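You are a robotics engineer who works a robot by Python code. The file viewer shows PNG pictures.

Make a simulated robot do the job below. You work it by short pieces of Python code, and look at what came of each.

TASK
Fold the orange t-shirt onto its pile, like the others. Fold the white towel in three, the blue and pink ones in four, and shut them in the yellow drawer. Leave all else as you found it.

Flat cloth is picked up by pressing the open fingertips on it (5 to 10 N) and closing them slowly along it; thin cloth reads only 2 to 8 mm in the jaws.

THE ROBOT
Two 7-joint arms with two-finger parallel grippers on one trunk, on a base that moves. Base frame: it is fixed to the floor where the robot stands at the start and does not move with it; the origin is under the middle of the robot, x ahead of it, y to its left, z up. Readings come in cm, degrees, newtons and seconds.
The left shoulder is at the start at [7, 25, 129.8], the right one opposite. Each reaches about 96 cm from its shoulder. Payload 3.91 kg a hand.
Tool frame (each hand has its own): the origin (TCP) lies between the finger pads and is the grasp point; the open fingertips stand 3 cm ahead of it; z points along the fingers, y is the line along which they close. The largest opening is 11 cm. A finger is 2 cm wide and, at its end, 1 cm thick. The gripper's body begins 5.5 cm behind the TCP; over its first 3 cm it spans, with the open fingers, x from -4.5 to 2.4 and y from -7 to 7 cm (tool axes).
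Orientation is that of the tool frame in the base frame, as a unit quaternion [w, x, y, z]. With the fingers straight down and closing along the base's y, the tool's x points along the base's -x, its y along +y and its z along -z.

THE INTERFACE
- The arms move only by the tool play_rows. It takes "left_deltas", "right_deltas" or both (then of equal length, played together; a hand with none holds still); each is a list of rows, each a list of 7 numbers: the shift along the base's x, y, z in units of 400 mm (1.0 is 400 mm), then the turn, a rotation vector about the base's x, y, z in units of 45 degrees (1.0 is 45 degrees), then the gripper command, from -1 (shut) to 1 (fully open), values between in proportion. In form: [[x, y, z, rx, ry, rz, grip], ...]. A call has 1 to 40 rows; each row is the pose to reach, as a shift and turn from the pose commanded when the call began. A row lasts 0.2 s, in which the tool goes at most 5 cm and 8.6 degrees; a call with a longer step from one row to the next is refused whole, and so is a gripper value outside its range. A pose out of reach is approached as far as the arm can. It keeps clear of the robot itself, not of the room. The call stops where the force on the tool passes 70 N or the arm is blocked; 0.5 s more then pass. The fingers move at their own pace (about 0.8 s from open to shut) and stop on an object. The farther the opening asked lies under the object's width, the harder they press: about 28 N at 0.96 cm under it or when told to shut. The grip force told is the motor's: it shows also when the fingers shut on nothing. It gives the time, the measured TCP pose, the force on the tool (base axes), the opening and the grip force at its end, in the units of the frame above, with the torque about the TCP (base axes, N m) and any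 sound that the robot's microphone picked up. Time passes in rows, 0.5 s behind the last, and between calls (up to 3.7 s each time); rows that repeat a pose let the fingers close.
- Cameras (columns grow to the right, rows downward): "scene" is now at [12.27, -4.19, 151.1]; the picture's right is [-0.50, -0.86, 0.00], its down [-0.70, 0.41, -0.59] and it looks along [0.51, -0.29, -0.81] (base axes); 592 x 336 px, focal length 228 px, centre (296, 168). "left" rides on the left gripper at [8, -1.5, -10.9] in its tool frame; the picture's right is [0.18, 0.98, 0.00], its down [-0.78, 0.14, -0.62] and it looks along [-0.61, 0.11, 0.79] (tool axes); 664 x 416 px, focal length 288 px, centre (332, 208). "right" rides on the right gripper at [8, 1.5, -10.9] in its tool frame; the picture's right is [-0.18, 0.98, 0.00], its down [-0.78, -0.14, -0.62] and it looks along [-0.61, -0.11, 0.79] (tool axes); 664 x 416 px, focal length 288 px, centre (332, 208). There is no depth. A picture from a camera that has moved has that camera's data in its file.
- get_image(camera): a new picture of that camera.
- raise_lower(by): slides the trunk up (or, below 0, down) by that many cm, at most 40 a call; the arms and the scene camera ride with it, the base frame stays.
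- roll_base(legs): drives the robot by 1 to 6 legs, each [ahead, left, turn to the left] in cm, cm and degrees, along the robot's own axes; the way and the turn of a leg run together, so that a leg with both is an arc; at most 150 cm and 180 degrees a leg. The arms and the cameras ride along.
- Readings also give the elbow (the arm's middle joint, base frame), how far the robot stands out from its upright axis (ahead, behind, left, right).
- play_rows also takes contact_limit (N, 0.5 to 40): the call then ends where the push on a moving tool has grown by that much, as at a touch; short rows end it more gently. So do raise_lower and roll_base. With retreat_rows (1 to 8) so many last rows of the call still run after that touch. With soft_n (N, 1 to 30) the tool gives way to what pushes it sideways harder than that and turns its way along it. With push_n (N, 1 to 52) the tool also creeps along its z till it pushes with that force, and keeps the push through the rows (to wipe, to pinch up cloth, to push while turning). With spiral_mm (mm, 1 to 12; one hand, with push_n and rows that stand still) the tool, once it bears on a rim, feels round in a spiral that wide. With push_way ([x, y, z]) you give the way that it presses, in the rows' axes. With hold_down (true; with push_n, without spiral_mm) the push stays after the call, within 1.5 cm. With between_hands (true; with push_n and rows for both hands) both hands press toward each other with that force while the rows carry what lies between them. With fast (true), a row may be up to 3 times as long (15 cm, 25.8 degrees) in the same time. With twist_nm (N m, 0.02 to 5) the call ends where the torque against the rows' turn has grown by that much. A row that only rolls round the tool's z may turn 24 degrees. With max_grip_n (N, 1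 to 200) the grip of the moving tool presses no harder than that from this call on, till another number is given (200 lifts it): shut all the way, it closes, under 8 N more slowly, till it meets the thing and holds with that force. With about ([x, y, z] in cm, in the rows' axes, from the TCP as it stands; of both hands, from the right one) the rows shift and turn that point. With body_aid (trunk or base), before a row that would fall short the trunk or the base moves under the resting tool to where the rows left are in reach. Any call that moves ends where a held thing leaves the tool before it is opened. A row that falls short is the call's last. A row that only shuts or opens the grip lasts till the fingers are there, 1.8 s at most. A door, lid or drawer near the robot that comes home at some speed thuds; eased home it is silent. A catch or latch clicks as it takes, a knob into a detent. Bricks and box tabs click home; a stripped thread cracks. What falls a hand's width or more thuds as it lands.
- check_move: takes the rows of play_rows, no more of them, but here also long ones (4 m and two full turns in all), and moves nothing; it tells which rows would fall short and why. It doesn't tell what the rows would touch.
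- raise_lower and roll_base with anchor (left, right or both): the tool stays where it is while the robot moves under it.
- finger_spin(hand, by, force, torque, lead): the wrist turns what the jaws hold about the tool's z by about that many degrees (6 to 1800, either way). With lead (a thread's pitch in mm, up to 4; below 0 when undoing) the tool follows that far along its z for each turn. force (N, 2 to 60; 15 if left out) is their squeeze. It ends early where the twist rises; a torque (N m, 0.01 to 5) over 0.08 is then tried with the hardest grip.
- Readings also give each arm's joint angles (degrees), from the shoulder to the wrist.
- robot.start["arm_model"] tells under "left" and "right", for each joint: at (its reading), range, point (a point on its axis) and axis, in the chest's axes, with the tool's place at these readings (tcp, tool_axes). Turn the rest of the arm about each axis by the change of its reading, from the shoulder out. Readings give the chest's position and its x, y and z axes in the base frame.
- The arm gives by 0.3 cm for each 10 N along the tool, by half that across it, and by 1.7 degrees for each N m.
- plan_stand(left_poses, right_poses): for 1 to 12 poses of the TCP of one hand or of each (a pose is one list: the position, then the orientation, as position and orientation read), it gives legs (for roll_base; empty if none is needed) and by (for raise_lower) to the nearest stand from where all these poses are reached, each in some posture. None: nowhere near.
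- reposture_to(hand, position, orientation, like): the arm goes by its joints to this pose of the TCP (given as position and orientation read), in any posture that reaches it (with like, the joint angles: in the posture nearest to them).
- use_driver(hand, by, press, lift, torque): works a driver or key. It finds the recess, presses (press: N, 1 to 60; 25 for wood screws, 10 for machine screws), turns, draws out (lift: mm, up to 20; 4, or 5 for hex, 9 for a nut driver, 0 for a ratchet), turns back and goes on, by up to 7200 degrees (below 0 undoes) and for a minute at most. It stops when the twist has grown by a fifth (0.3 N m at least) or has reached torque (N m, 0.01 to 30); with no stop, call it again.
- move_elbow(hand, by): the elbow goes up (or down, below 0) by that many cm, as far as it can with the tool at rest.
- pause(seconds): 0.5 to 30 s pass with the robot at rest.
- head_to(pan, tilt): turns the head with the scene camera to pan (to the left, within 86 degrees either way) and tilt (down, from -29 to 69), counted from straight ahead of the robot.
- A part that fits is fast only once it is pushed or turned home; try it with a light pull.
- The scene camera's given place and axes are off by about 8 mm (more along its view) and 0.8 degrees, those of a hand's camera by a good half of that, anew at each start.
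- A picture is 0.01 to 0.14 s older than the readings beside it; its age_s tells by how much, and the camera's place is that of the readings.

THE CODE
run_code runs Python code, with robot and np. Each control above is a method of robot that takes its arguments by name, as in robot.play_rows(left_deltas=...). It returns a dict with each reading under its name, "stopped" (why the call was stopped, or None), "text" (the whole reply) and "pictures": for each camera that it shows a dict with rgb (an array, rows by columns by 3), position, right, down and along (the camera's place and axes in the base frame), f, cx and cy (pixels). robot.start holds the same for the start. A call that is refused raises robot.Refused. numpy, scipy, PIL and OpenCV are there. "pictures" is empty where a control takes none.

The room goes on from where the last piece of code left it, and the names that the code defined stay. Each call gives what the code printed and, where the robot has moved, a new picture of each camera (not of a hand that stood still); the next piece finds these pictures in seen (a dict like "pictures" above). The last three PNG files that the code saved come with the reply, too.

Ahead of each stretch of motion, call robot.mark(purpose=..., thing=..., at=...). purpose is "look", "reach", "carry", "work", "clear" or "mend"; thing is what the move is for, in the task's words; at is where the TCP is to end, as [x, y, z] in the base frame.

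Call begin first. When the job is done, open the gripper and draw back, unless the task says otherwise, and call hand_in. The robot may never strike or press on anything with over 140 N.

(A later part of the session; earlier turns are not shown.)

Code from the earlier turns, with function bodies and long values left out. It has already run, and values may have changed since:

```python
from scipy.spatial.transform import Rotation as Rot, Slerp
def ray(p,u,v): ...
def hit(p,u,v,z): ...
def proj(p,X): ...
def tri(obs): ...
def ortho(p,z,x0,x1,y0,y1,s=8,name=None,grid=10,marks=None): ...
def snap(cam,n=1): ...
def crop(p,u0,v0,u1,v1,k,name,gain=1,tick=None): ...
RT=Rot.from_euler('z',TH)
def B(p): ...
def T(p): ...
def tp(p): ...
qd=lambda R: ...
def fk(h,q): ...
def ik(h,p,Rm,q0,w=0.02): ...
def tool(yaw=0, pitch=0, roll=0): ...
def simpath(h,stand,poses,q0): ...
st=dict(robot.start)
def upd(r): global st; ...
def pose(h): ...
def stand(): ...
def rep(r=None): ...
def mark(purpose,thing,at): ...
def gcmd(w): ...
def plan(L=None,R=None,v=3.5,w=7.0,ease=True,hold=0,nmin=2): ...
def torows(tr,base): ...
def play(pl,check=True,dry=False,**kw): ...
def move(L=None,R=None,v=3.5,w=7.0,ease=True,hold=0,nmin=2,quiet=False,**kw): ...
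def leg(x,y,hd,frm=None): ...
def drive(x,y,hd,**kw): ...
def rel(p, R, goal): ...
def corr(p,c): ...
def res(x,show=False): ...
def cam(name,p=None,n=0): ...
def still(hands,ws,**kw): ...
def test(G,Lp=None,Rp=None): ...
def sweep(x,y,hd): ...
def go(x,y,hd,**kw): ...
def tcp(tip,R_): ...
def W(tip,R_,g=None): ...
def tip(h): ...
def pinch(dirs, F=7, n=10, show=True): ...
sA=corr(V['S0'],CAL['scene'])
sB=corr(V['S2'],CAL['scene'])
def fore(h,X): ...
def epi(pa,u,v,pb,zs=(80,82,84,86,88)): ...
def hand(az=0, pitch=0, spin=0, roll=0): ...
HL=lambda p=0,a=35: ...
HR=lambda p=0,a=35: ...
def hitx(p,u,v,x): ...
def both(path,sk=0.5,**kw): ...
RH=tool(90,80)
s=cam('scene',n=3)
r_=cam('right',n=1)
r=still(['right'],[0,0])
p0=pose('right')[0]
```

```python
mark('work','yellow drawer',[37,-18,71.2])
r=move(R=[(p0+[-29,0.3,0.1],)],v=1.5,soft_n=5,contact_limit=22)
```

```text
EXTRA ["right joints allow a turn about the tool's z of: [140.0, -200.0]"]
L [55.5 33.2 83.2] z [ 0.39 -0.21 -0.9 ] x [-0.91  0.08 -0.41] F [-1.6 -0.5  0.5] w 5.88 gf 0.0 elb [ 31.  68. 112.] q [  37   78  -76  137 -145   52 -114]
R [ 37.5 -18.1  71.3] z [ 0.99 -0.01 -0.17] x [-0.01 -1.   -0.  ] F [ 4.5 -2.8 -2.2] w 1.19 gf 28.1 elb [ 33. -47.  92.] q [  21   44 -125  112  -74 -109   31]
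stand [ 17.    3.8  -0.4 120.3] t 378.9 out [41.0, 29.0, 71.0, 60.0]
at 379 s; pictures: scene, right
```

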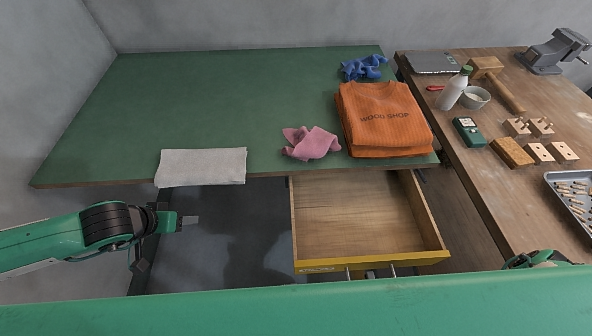

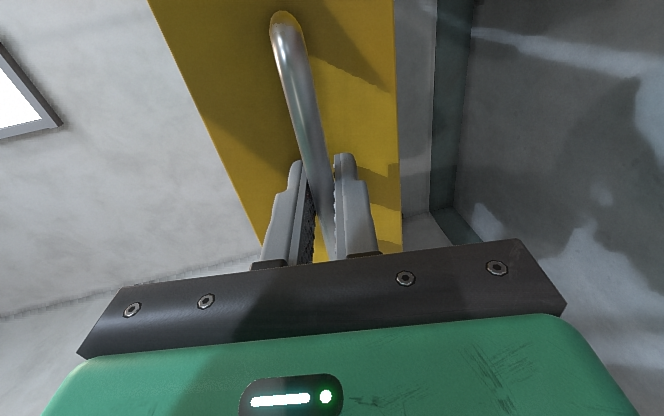

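```python
s=cam('scene',n=6); crop(s,275,160,465,290,7,'a.png',1.3,10)
for n,(u,v,z) in dict(frontTL=(294.5,261,75.4),frontTR=(449,251,75.4),floorL=(296,215,66.3),floorR=(408,215,66.3),rimL=(291,200,74.5),rimR=(424,200,74.5)).items(): print(n,hit(s,u,v,z).round(1))
def chest():
    s_=stand(); return np.array([s_[0],s_[1],s_[3]]),Rot.from_euler('z',s_[2],degrees=True)
def ikT(h,p,R_,q0):
    c,Rb=chest(); return ik(h,Rb.inv().apply(np.array(p)-c),(Rb.inv()*R_).as_matrix(),np.array(q0,float))
def jline(h,q1):
    c,Rb=chest(); q0=np.array(st[h+'_joint angles'])
    for f in np.linspace(0,1,7):
        a,b,pts=fk(h,q0+f*(q1-q0)); print(round(f,2),'tip',(Rb.apply(a+3*b[:,2])+c).round(0),'cam',(Rb.apply(a+b@[8,0,-10.9])+c).round(0),'elb',(Rb.apply(pts[3])+c).round(0))
pT,RTg=W([60,41,86],tool(-90,72))[:2]
q1,e=ikT('left',pT,RTg,[31,72,-92,120,-65,-51,36]); print(q1.round(0),e); jline('left',q1)
```

```text
frontTL [44.3  2.8 75.4]
frontTR [ 43.9 -40.1  75.4]
floorL [61.3  1.2 66.3]
floorR [ 58.5 -37.4  66.3]
rimL [63.1  2.7 74.5]
rimR [ 60.  -39.8  74.5]
[ 31.  84. -92. 134. -50. -63.  29.] 0.00038204632682546023
0.0 tip [56. 32. 81.] cam [44. 36. 90.] elb [ 31.  68. 113.]
0.17 tip [52. 26. 81.] cam [41. 30. 92.] elb [ 30.  68. 113.]
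0.33 tip [51. 22. 85.] cam [43. 27. 97.] elb [ 29.  68. 113.]
0.5 tip [53. 21. 88.] cam [ 48.  29. 101.] elb [ 29.  68. 114.]
0.67 tip [57. 24. 90.] cam [ 52.  36. 100.] elb [ 28.  68. 114.]
0.83 tip [60. 31. 89.] cam [52. 43. 96.] elb [ 28.  68. 114.]
1.0 tip [60. 41. 86.] cam [47. 49. 90.] elb [ 27.  68. 115.]
at 379 s; pictures: a.png
```

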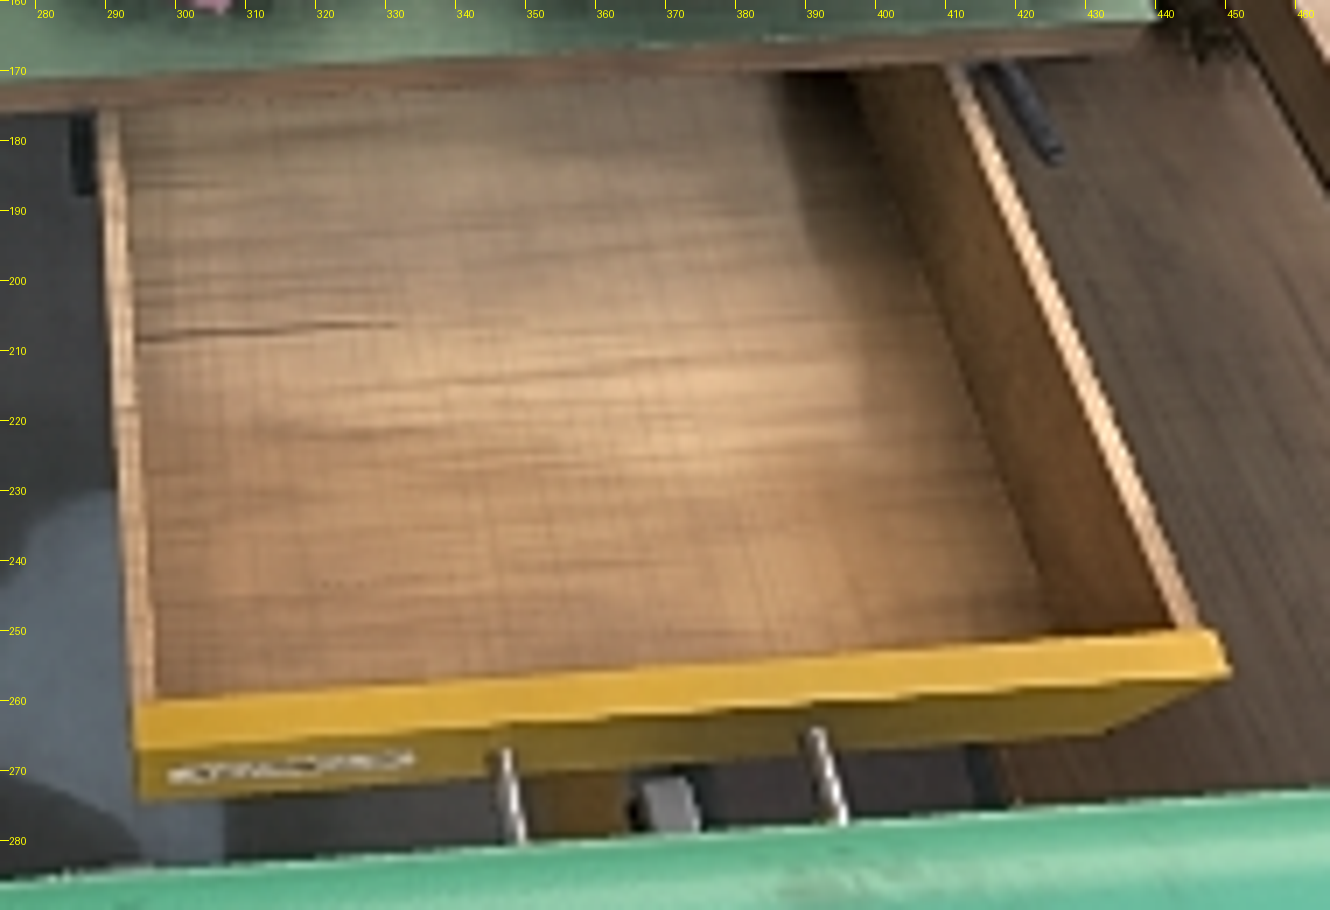

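```python
mark('reach','white towel',pT)
r=upd(robot.reposture_to(hand='left',position=[float(x) for x in B(pT)],orientation=qd(RT*RTg),like=[float(x) for x in q1])); rep(r)
t_=tip('right')
Ra=tool(-90,84); Rb=tool(90,82,22)
mark('reach','white towel',[60,19,81])
Rp=[W(t_+[-0.3,0,0],RH,4),W(t_+[-4.5,0,0.8],tool(90,74),4),W([38,-16,82],tool(90,55),5),W([52,2,86],tool(90,66,12),7),W([63,18.5,81],Rb,8)]
move(L=[None,None,None,W([61,41,84],tool(-90,76),8),W([63,41,81],Ra,8)],R=Rp,v=3.5)
```

```text
L [57.1 41.1 86.9] z [ 0.95 -0.   -0.31] x [ 0.  1. -0.] F [-2.4 -0.8  0.2] w 5.88 gf 0.1 elb [ 27.  69. 115.] q [ 25  84 -87 135 -51 -63  29]
R [ 37.5 -18.1  71.3] z [ 0.99 -0.   -0.17] x [-0. -1. -0.] F [ 3.4 -2.8 -1.9] w 1.19 gf 27.9 elb [ 33. -47.  92.] q [  21   44 -125  112  -74 -109   31]
stand [ 17.    3.8  -0.4 120.3] t 382.3 out [44.0, 29.0, 72.0, 60.0]
CHECK 21 rows: right hand would fall short: row 7, 8, 9, 10, 11 (row 7: joint 4 at its end (1 is at the shoulder); short by 0.6 cm and 1.0 degrees; another posture of the arm reaches the last pose; with body_aid the robot looks for a place from which the rows are in reach)
Traceback (most recent call last):
  File "code100", line 8, in <module>
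    move(L=[None,None,None,W([61,41,84],tool(-90,76),8),W([63,41,81],Ra,8)],R=Rp,v=3.5)
    ~~~~^^^^^^^^^^^^^^^^^^^^^^^^^^^^^^^^^^^^^^^^^^^^^^^^^^^^^^^^^^^^^^^^^^^^^^^^^^^^^^^
  File "code8", line 68, in move
    r=play(plan(L,R,v,w,ease,hold,nmin),**kw)
  File "code8", line 60, in play
    raise RuntimeError('not in reach')
RuntimeError: not in reach
at 382 s; pictures: scene, left
```

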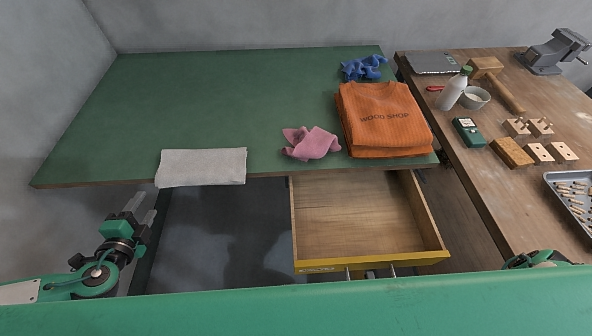

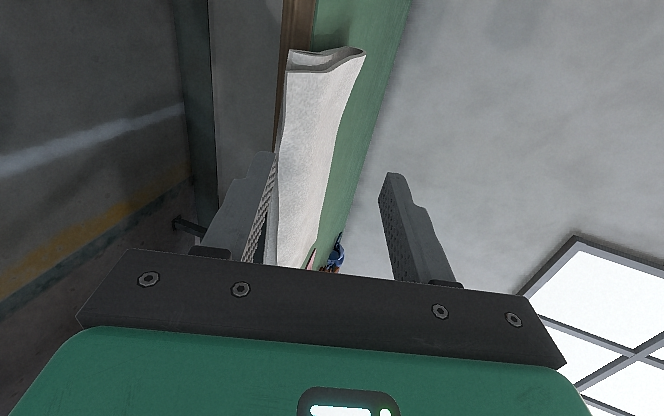

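```python
Rp=[W(t_+[-0.3,0,0],RH,4),W(t_+[-4.5,0,0.8],tool(90,78),4),W([37,-14,79],tool(90,80,6),5),W([42,-6,85],tool(90,82,12),6),W([54,8,85],tool(90,82,18),7),W([63,18.5,81.5],Rb,8)]
move(L=[None,None,None,None,W([61,41,84],tool(-90,76),8),W([63,41,81.5],Ra,8)],R=Rp,v=3.5)
s=cam('scene',n=3); r_=cam('right',n=1); l_=cam('left',n=1)
```

```text
EXTRA ["left joints allow a turn about the tool's z of: [210.0, -130.0]", "right joints allow a turn about the tool's z of: [200.0, -220.0]"]
L [60.  40.9 81.8] z [ 1.   0.  -0.1] x [-0.  1. -0.] F [-2.4 -0.9  0. ] w 7.99 gf 0.1 elb [ 30.  67. 108.] q [ 22  73 -87 120 -67 -70  38]
R [60.1 17.5 81.9] z [ 0.92  0.37 -0.13] x [ 0.37 -0.93 -0.05] F [ 0.3 -1.2  0.3] w 8.09 gf 0.0 elb [ 43. -27.  86.] q [ 30  11 -92 103 -53 -71   0]
stand [ 17.    3.8  -0.4 120.4] t 387.3 out [47.0, 29.0, 70.0, 36.0]
at 387 s; pictures: scene, right, left
```

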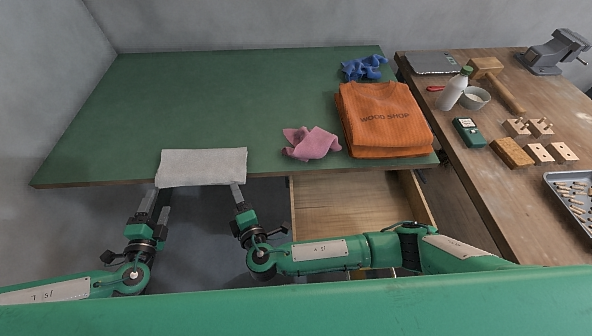

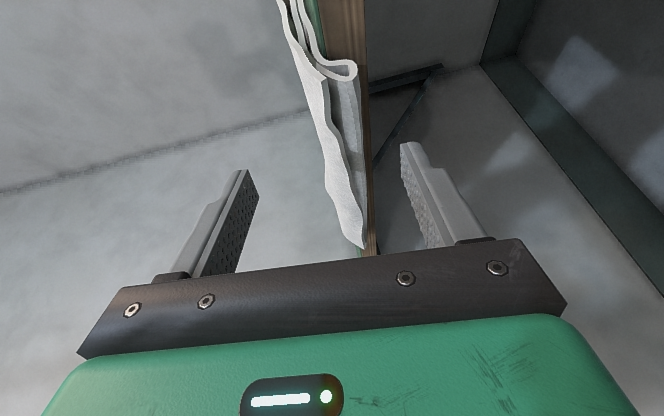

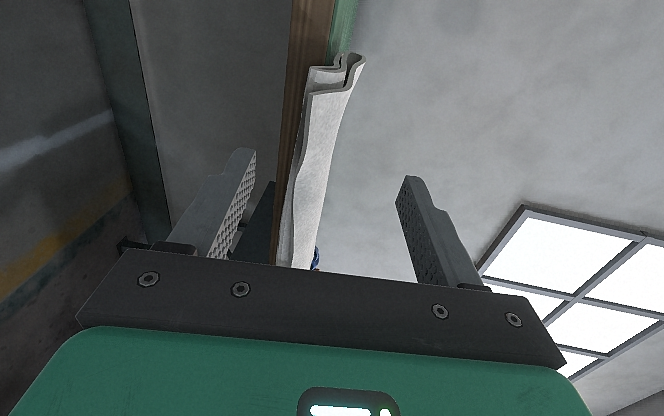

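```python
print(tri([(r_,325,79),(s,245.5,184)]), tri([(l_,310,94),(s,154.5,186.5)]))
mark('reach','white towel',[67.8,41,80.5])
Ra=tool(-90,82); Rb=tool(90,80,22)
move(L=[W([66,41,80],Ra,8),W([70.7,41,79.7],Ra,8)],R=[W([66,18.7,80.2],Rb,8),W([70.2,20.3,79.9],Rb,8)],v=1.8,quiet=True)
mark('work','white towel',[67.8,41,80.8])
move(L=[W([70.7,41,80.4],Ra,4),W([70.7,41,80.4],Ra,0)],R=[W([70.2,20.3,80.4],Rb,4),W([70.2,20.3,80.4],Rb,0)],nmin=6,ease=False,hold=2)
```

```text
(array([66.9588486 , 16.27851095, 80.13752256]), [array([1.9, 4.4]), array([ 0.6, -0.5])]) (array([67.95417148, 43.98310568, 79.52735351]), [array([ 5.9, -5. ]), array([1.4, 0.8])])
EXTRA ['left_mean force: [-2.36, -0.34, 0.42]', 'right_mean force: [0.18, -0.81, 0.63]', "left joints allow a turn about the tool's z of: [210.0, -140.0]", "right joints allow a turn about the tool's z of: [180.0, -230.0]"]
L [67.7 41.  80.8] z [ 0.99 -0.   -0.14] x [0. 1. 0.] F [-2.2 -0.9  1. ] w 0.78 gf 18.0 elb [ 32.  66. 106.] q [ 28  69 -83 114 -58 -60  35]
R [67.5 19.1 80.9] z [ 0.91  0.38 -0.16] x [ 0.37 -0.93 -0.06] F [ 0.3 -0.7  0.7] w 1.7 gf 25.8 elb [ 46. -25.  88.] q [ 34   8 -89  94 -46 -64   2]
stand [ 17.    3.8  -0.4 120.3] t 391.8 out [54.0, 29.0, 69.0, 34.0]
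at 392 s; pictures: scene, right, left
```

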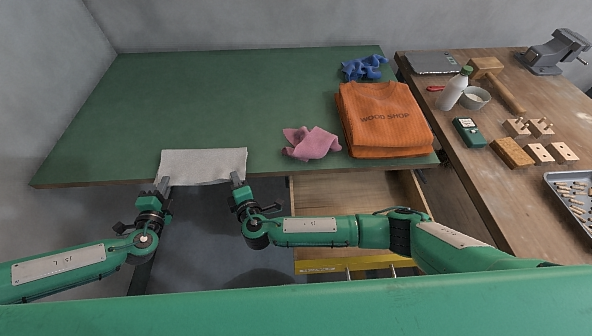

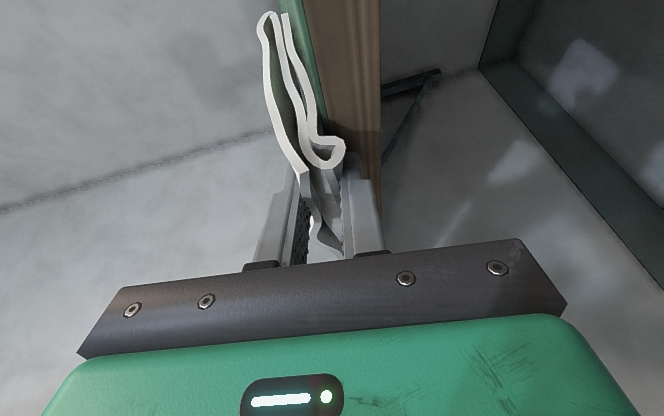

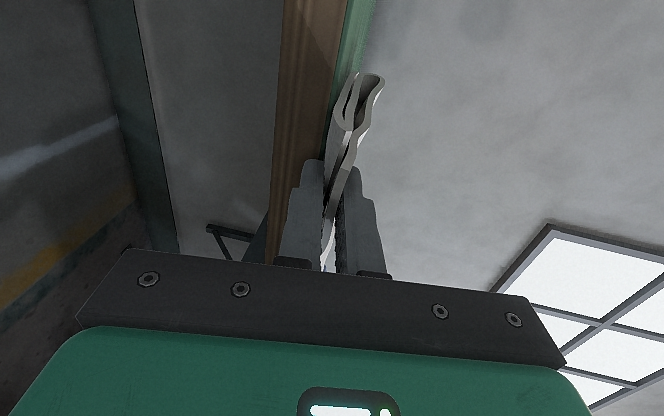

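```python
l_=cam('left',n=3); r_=cam('right',n=2); s=cam('scene',n=6)
def hity(p,u,v,y):
    d=ray(p,u,v); o=np.array(p['position']); return o+d*(y-o[1])/d[1]
crop(l_,290,60,400,280,5,'a.png',2.0,10); crop(r_,240,0,400,270,4,'b.png',1.2,10); crop(s,140,135,260,200,9,'c.png',1.3,10)
print([hity(l_,u,v,44.4).round(1) for u,v in [(346,131),(328,215),(380,76),(356,73)]])
print([hity(r_,u,v,16.7).round(1) for u,v in [(325,168),(345,146),(305,173),(268,13),(287,14)]])
```

```text
[array([69.3, 44.4, 80.7]), array([63.5, 44.4, 80.8]), array([81.1, 44.4, 82. ]), array([80.3, 44.4, 80.2])]
[array([67.7, 16.7, 80.3]), array([68.4, 16.7, 79.3]), array([67.7, 16.7, 81.1]), array([80.7, 16.7, 80.9]), array([79.9, 16.7, 79.8])]
at 392 s; pictures: a.png, b.png, c.png
```

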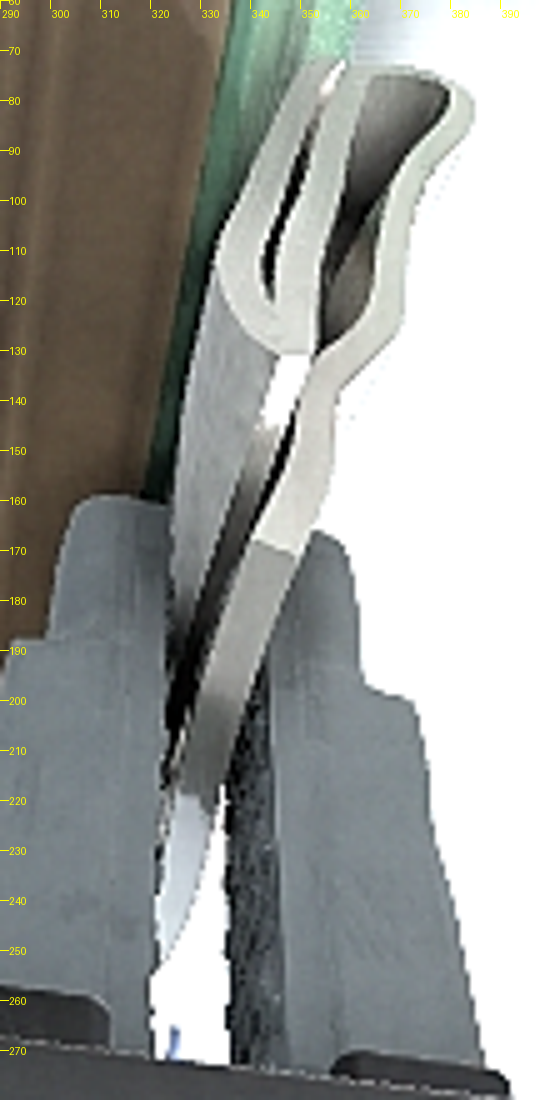

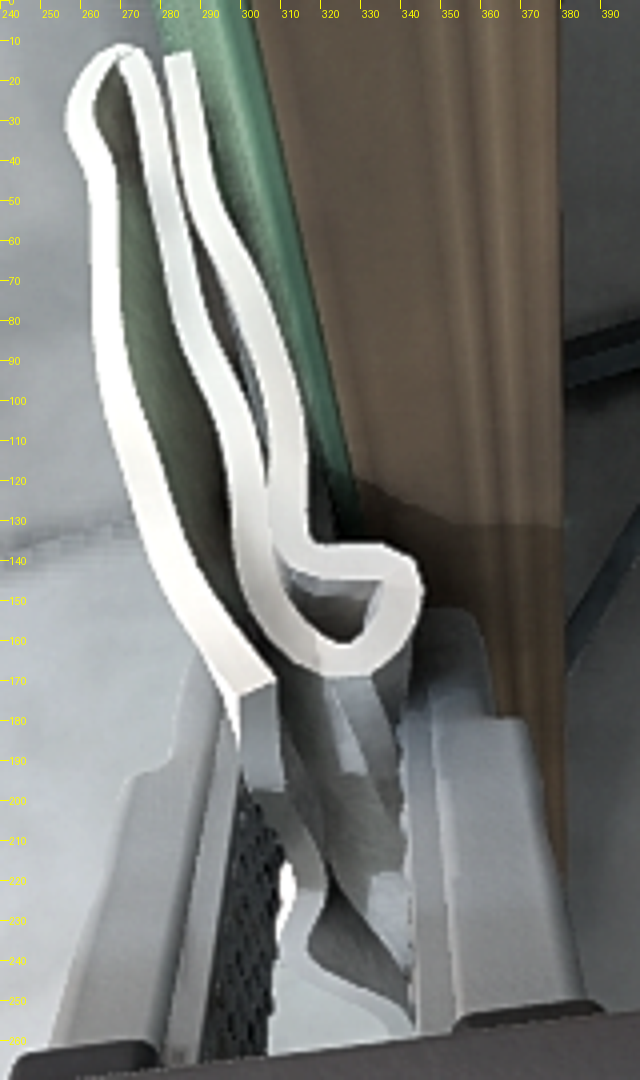

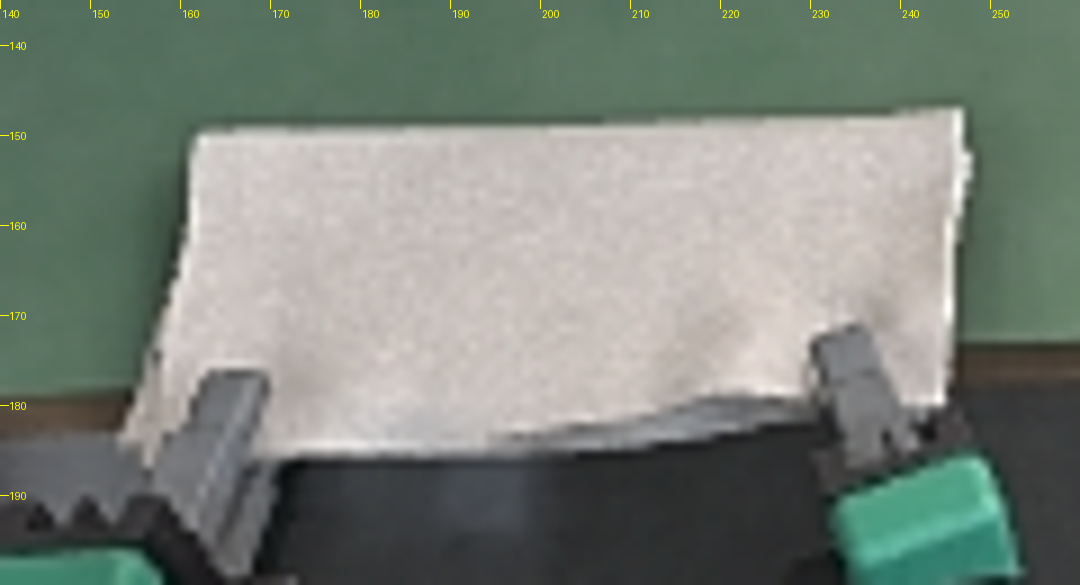

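```python
mark('carry','white towel',[63,20,97])
move(L=[W([70.2,41,85],tool(-90,74)),W([67,36,92],tool(-90,58)),W([64,20,96],tool(-90,45))],R=[W([69.7,20.3,85],tool(90,72,22)),W([66.5,15.3,92],tool(90,57,22)),W([63.5,-0.7,96],tool(90,45,22))],v=2.4)
```

```text
CHECK 16 rows: left hand would fall short: row 10, 11, 12, 13, 14, 15, 16 (row 10: joint 4 at its end (1 is at the shoulder); short by 0.9 cm and 1.0 degrees; the last pose is in reach with the trunk moved by 5.0 cm; with body_aid the robot looks for a place from which the rows are in reach)
Traceback (most recent call last):
  File "code104", line 3, in <module>
    move(L=[W([70.2,41,85],tool(-90,74)),W([67,36,92],tool(-90,58)),W([64,20,96],tool(-90,45))],R=[W([69.7,20.3,85],tool(90,72,22)),W([66.5,15.3,92],tool(90,57,22)),W([63.5,-0.7,96],tool(90,45,22))],v=2.4)
    ~~~~^^^^^^^^^^^^^^^^^^^^^^^^^^^^^^^^^^^^^^^^^^^^^^^^^^^^^^^^^^^^^^^^^^^^^^^^^^^^^^^^^^^^^^^^^^^^^^^^^^^^^^^^^^^^^^^^^^^^^^^^^^^^^^^^^^^^^^^^^^^^^^^^^^^^^^^^^^^^^^^^^^^^^^^^^^^^^^^^^^^^^^^^^^^^^^^^^^^^^
  File "code8", line 68, in move
    r=play(plan(L,R,v,w,ease,hold,nmin),**kw)
  File "code8", line 60, in play
    raise RuntimeError('not in reach')
RuntimeError: not in reach
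at 392 s; pictures: scene
```

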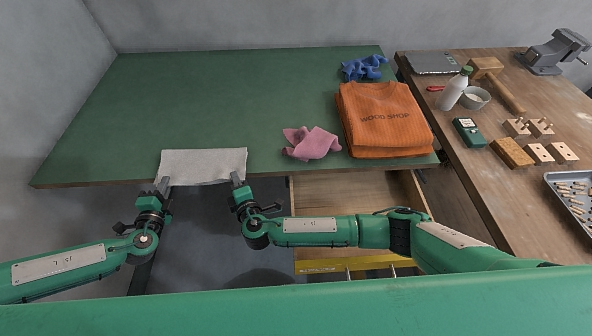

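```python
upd(robot.raise_lower(by=8))
move(L=[W([69,36,92],tool(-90,62)),W([66,16,96],tool(-90,42))],R=[W([68.5,15.3,92],tool(90,60,22)),W([65.5,-4.7,96],tool(90,42,22))],v=2.4)
```

```text
EXTRA ["left joints allow a turn about the tool's z of: [220.0, -220.0]", "right joints allow a turn about the tool's z of: [220.0, -220.0]"]
L [64.  15.8 98.4] z [ 0.67 -0.01 -0.74] x [ 0.01  1.   -0.  ] F [-2.3 -1.2  0. ] w 0.78 gf 17.8 elb [ 49.  53. 108.] q [ 50  39 -80 134  14 -97  -6]
R [63.6 -5.9 98.2] z [ 0.62  0.37 -0.69] x [ 0.25 -0.93 -0.28] F [-0.  -0.3  0.1] w 1.67 gf 25.2 elb [ 43. -49. 107.] q [ 41  47 -71 135  19 -68 -15]
stand [ 17.    3.8  -0.4 128.4] t 396.7 out [51.0, 29.0, 56.0, 61.0]
at 397 s; pictures: scene, right, left
```

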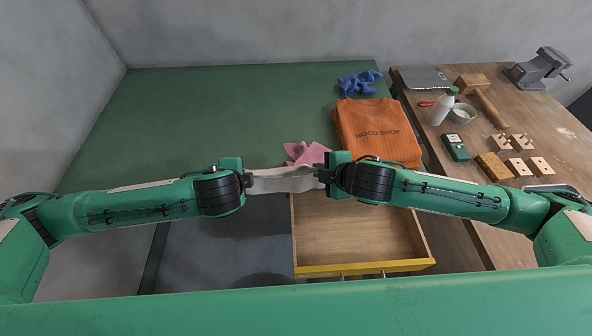

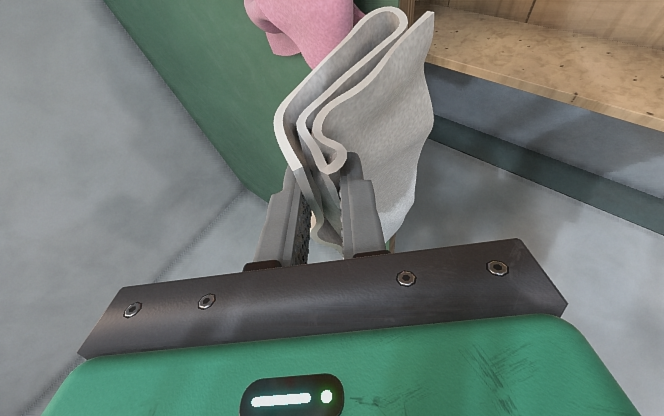

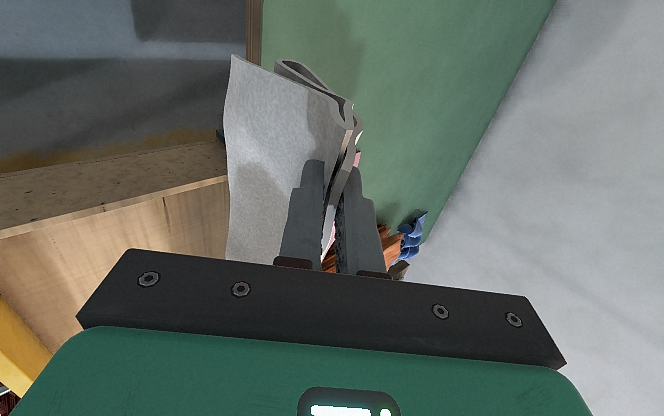

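```python
mark('carry','white towel',[61,-8.2,71.4])
path=[(65,-5,92,42,20),(65,-8.2,84,42,16),(66,-8.2,78.8,44,12),(69.3,-8.2,77.3,44,10),(67,-8.2,73.2,38,8),(63.5,-8.2,70,33,8)]
Lp=[W([x,y,z],tool(-90,p)) for x,y,z,p,k in path]; Rp=[W([x-0.3,y-20.6,z],tool(90,p,k)) for x,y,z,p,k in path]
_=simpath('right',stand(),[e[:2] for e in Rp],st['right_joint angles'])
move(L=Lp,R=Rp,v=2.2)
```

```text
right [ 63. -27.  94.] err 0.0 [ 37.  79. -73. 129.  23. -32. -19.] elbow [ 29. -60. 121.]
right [ 63. -30.  86.] err 0.0 [ 27.  75. -72. 120.   9. -29. -11.] elbow [ 29. -59. 118.]
right [ 64. -29.  81.] err 0.0 [ 22.  68. -70. 114.  -3. -32.  -6.] elbow [ 30. -58. 113.]
right [ 67. -29.  79.] err 0.0 [ 25.  64. -71. 109.   0. -33.  -9.] elbow [ 32. -56. 111.]
right [ 65. -29.  76.] err 0.0 [ 25.  62. -74. 106.   5. -35. -11.] elbow [ 33. -55. 110.]
right [ 62. -29.  72.] err 0.0 [ 24.  61. -76. 105.   7. -35. -12.] elbow [ 32. -55. 110.]
EXTRA ["left joints allow a turn about the tool's z of: [220.0, -150.0]", "right joints allow a turn about the tool's z of: [290.0, -210.0]"]
L [61.9 -8.2 72.5] z [ 0.54  0.01 -0.84] x [-0.    1.    0.01] F [-1.6 -2.3  0.3] w 0.78 gf 17.4 elb [49. 28. 97.] q [ 38   1 -94  82   5 -80   4]
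R [ 61.6 -29.2  72.6] z [ 0.54  0.14 -0.83] x [ 0.08 -0.99 -0.12] F [ 0.4  0.3 -0.1] w 1.33 gf 27.7 elb [ 32. -55. 110.] q [ 22  62 -74 106   7 -35 -13]
stand [ 17.    3.8  -0.4 128.4] t 402.9 out [48.0, 29.0, 31.0, 68.0]
at 403 s; pictures: scene, right, left
```

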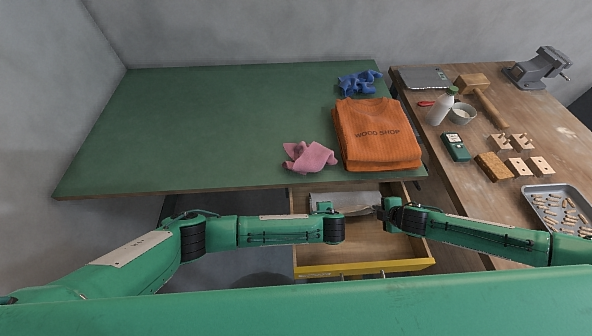

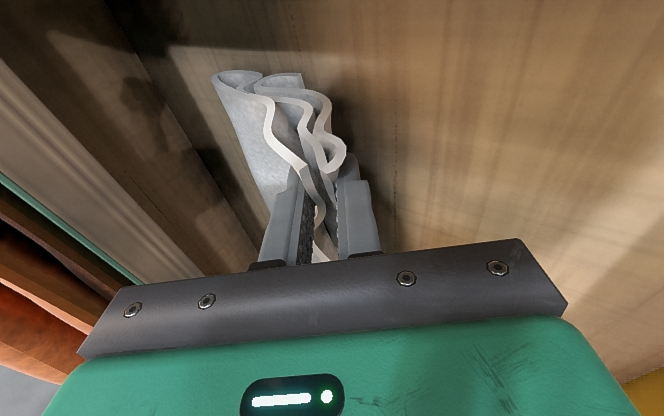

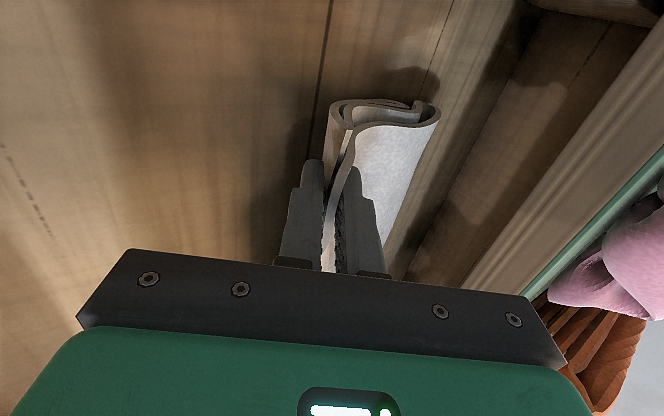

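```python
l_=cam('left',n=2); r_=cam('right',n=2)
crop(l_,300,80,460,220,6,'a.png',1.7,10); crop(r_,200,55,370,200,6,'b.png',1.4,10)
print([hity(l_,u,v,-5).round(1) for u,v in [(440,112),(415,100),(370,99),(330,105),(350,128)]])
print([hity(r_,u,v,-32.3).round(1) for u,v in [(215,76),(262,73),(301,74),(330,100),(345,150)]])
```

```text
[array([71.6, -5. , 69.4]), array([71.5, -5. , 67.3]), array([67.8, -5. , 67. ]), array([64.3, -5. , 67.7]), array([63.7, -5. , 70.5])]
[array([ 72.7, -32.3,  67.5]), array([ 69.3, -32.3,  66.6]), array([ 66.4, -32.3,  66.4]), array([ 62.9, -32.3,  68.8]), array([ 60.3, -32.3,  72. ])]
at 403 s; pictures: a.png, b.png
```

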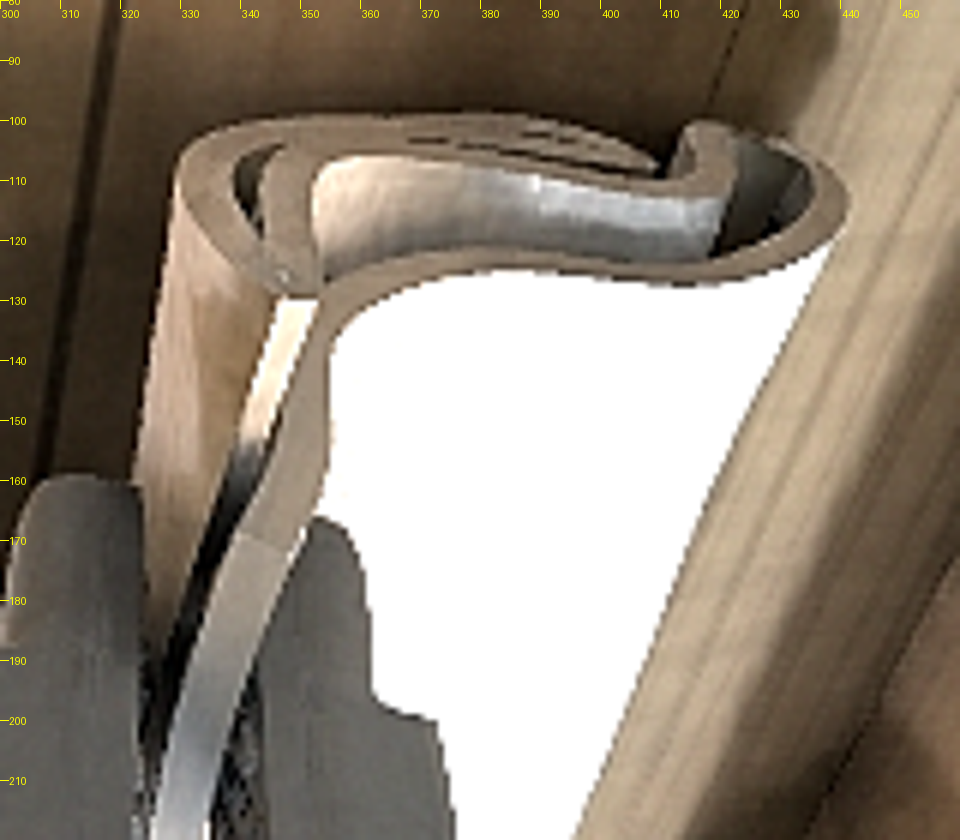

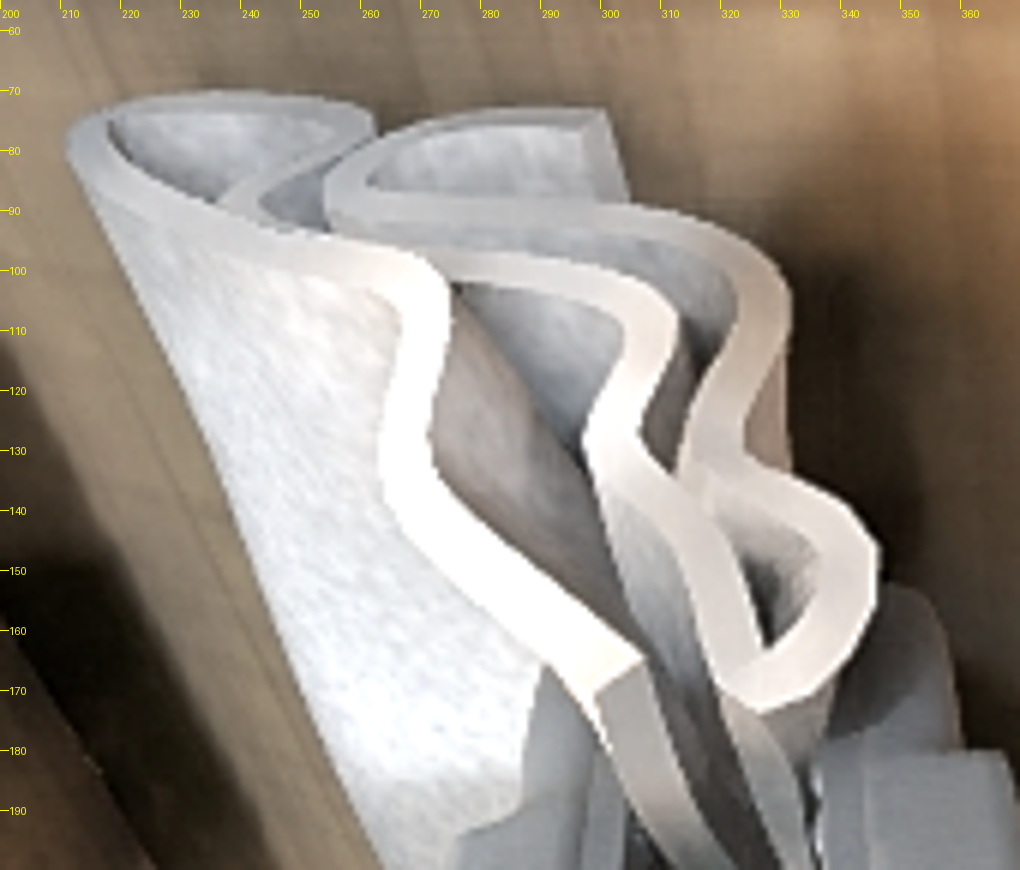

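```python
mark('mend','white towel',[64,-8.2,83])
def inD(path,**kw): return move(L=[W([e[0],-8.2,e[1]],tool(-90,e[2]),*e[3:]) for e in path],R=[W([e[0]-0.3,-28.8,e[1]],tool(90,e[2],8),*e[3:]) for e in path],**kw)
inD([(64.5,75,38),(66.3,80.3,48)],v=2)
```

```text
EXTRA ["left joints allow a turn about the tool's z of: [230.0, -160.0]", "right joints allow a turn about the tool's z of: [290.0, -210.0]"]
L [64.1 -8.2 82.3] z [ 0.74 -0.   -0.67] x [-0.    1.   -0.01] F [-1.9 -2.2  0.2] w 0.78 gf 17.8 elb [51. 29. 99.] q [ 43   3 -95  93  -5 -91   6]
R [ 63.9 -29.2  82.2] z [ 0.73  0.14 -0.67] x [ 0.1  -0.99 -0.09] F [ 0.2  0.5 -0.1] w 1.33 gf 27.3 elb [ 29. -57. 113.] q [ 19  68 -67 117 -10 -39  -2]
stand [ 17.    3.8  -0.4 128.4] t 405.1 out [51.0, 29.0, 32.0, 70.0]
at 405 s; pictures: scene, right, left
```

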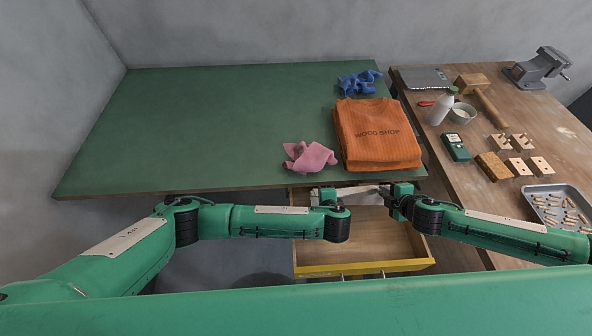

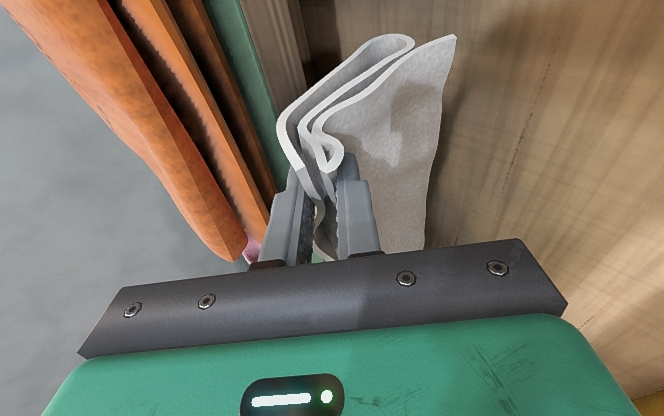

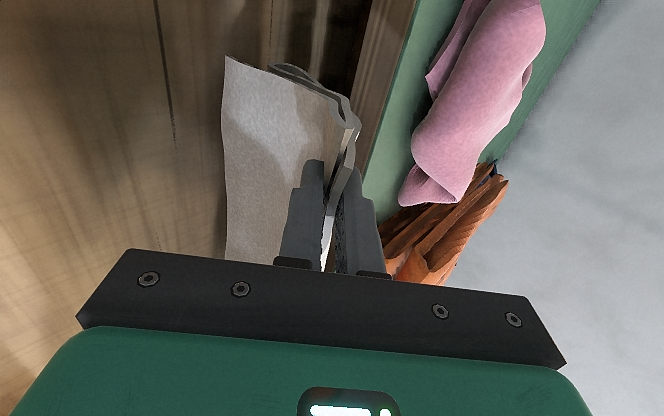

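```python
import inspect
print(tip('left'),tip('right'),stand())
from PIL import Image
for n,fn in [('scene','a.png'),('left','b.png'),('right','c.png')]:
    p=cam(n)
    im=Image.fromarray(np.clip(p['rgb'],0,255).astype(np.uint8))
    im=im.resize((im.width*2,im.height*2),Image.LANCZOS); im.save(fn)
```

```text
[66.3401837  -8.17671252 80.26108985] [ 66.04984347 -28.77605828  80.22291105] [ 17.01739774   3.81591066  -0.4        128.38      ]
at 405 s; pictures: a.png, b.png, c.png
```

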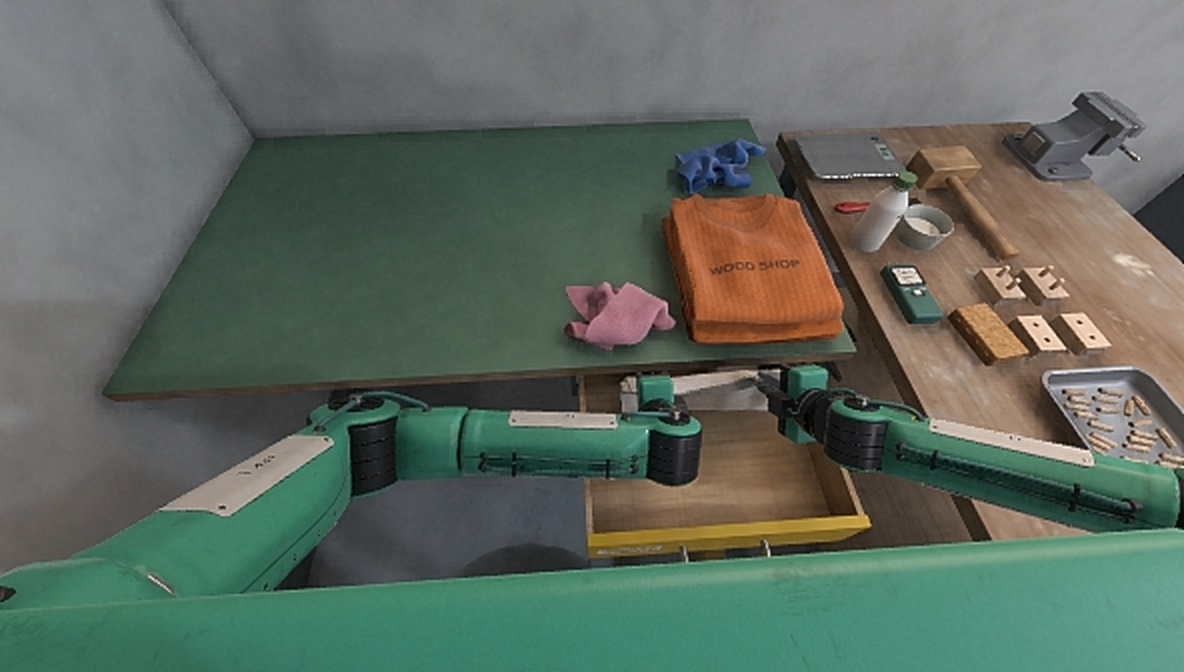

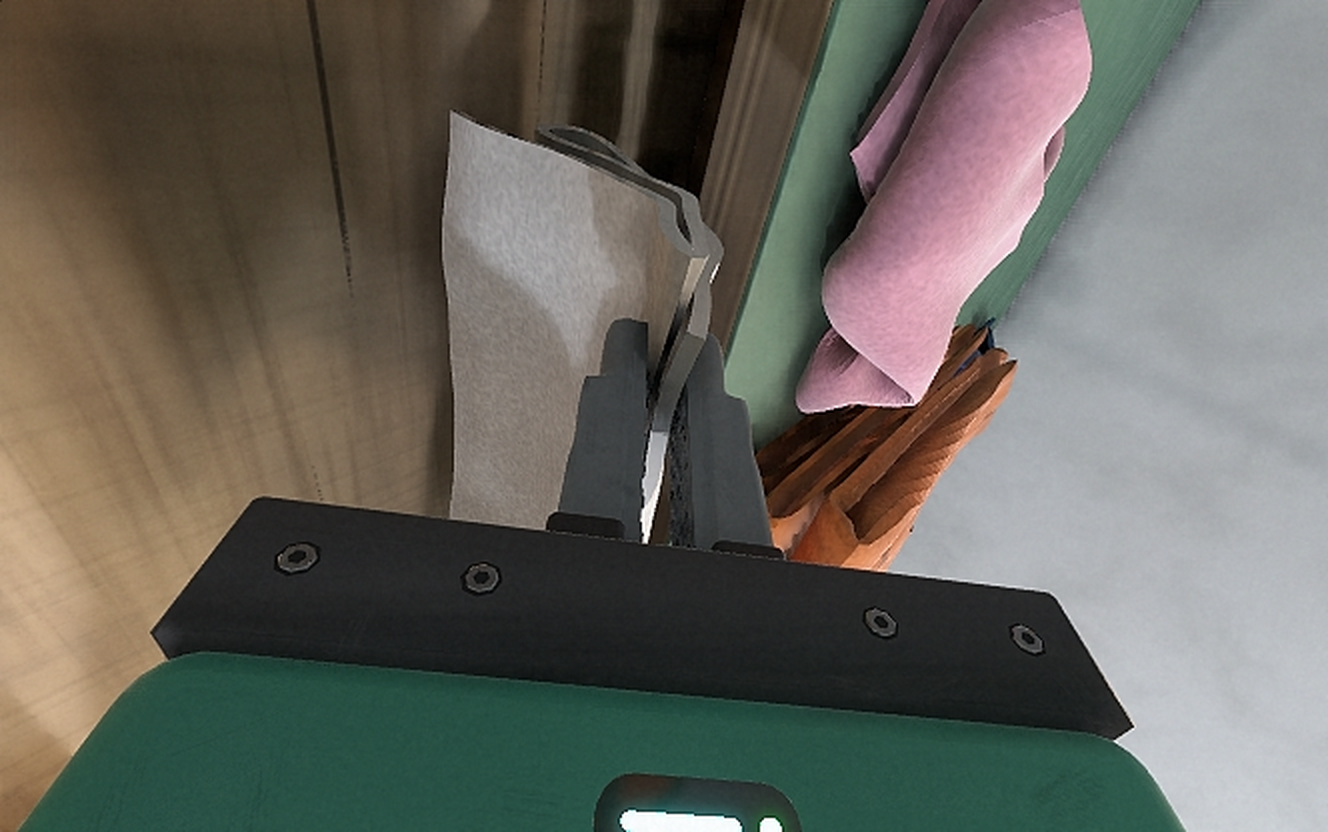

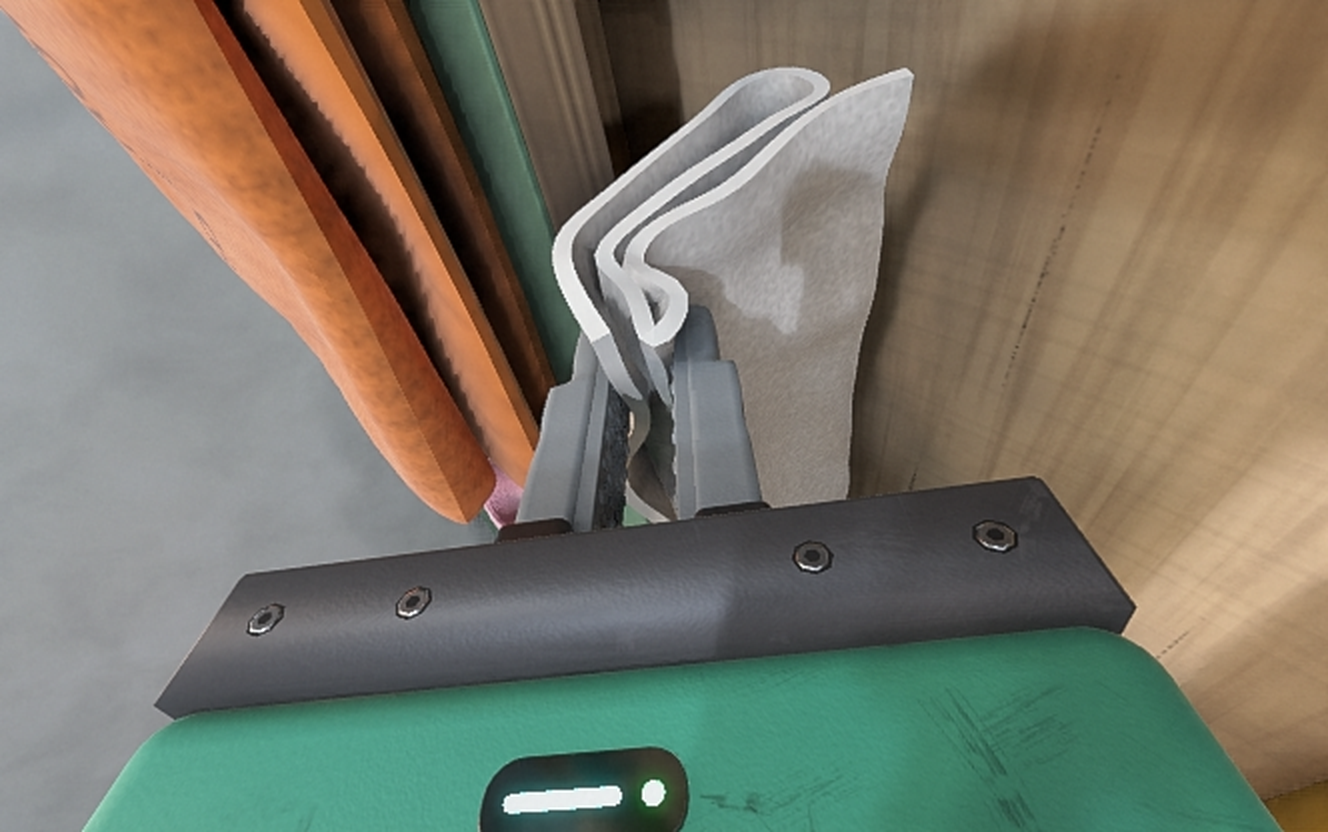

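```python
pl=cam('left');pr=cam('right');ps=cam('scene')
for y in (-4,-5,-6): print('L',y,hity(pl,226,56,y).round(1),hity(pl,270,66,y).round(1))
for y in (-31,-32,-33): print('R',y,hity(pr,456,35,y).round(1),hity(pr,413,40,y).round(1))
crop(ps,290,170,430,230,8,'a.png',1.2,10)
```

```text
L -4 [64.8 -4.  73.1] [66.2 -4.  75. ]
L -5 [67.1 -5.  69.3] [68.8 -5.  71.7]
L -6 [69.4 -6.  65.6] [71.4 -6.  68.4]
R -31 [ 66.7 -31.   66.4] [ 69.1 -31.   67.9]
R -32 [ 65.3 -32.   69.1] [ 67.3 -32.   70.5]
R -33 [ 63.8 -33.   71.9] [ 65.6 -33.   73. ]
at 405 s; pictures: a.png
```

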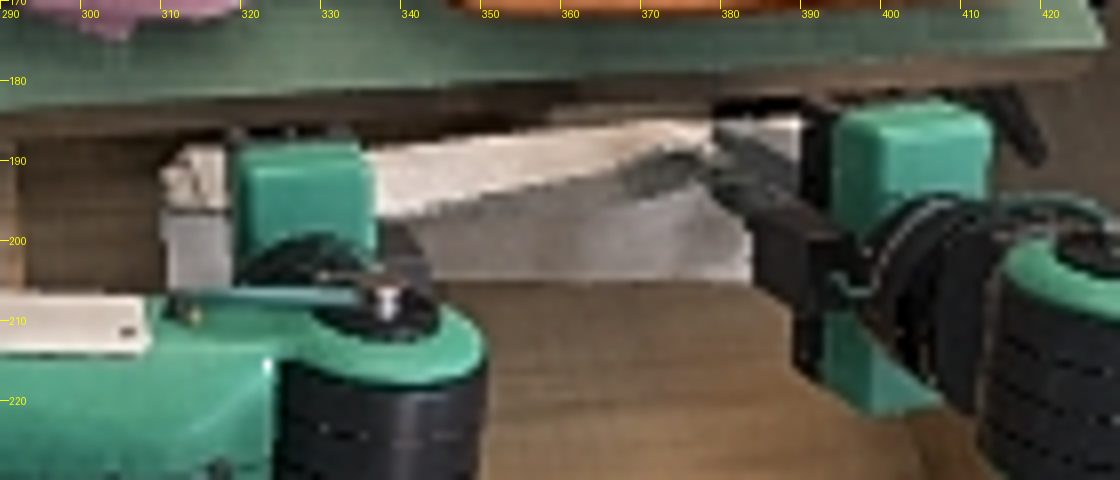

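```python
mark('carry','white towel',[57.5,-18.5,72])
r=inD([(66.2,78.0,47),(64.2,76.6,43),(61.3,74,35),(58.2,71,27),(56.3,69,21)],v=2.0)
```

```text
EXTRA ["left joints allow a turn about the tool's z of: [220.0, -140.0]", "right joints allow a turn about the tool's z of: [290.0, -200.0]"]
L [55.1 -8.2 71.8] z [ 0.37  0.   -0.93] x [0. 1. 0.] F [-1.4 -3.5  0. ] w 0.75 gf 17.4 elb [46. 29. 95.] q [ 34   2 -92  86  12 -84   1]
R [ 54.9 -29.2  71.9] z [ 0.36  0.14 -0.92] x [ 0.05 -0.99 -0.13] F [0.5 1.4 2.2] w 0.92 gf 27.4 elb [ 31. -56. 111.] q [ 23  65 -79 111  19 -40 -19]
stand [ 17.    3.8  -0.4 128.3] t 408.3 out [42.0, 29.0, 31.0, 68.0]
at 408 s; pictures: scene, right, left
```

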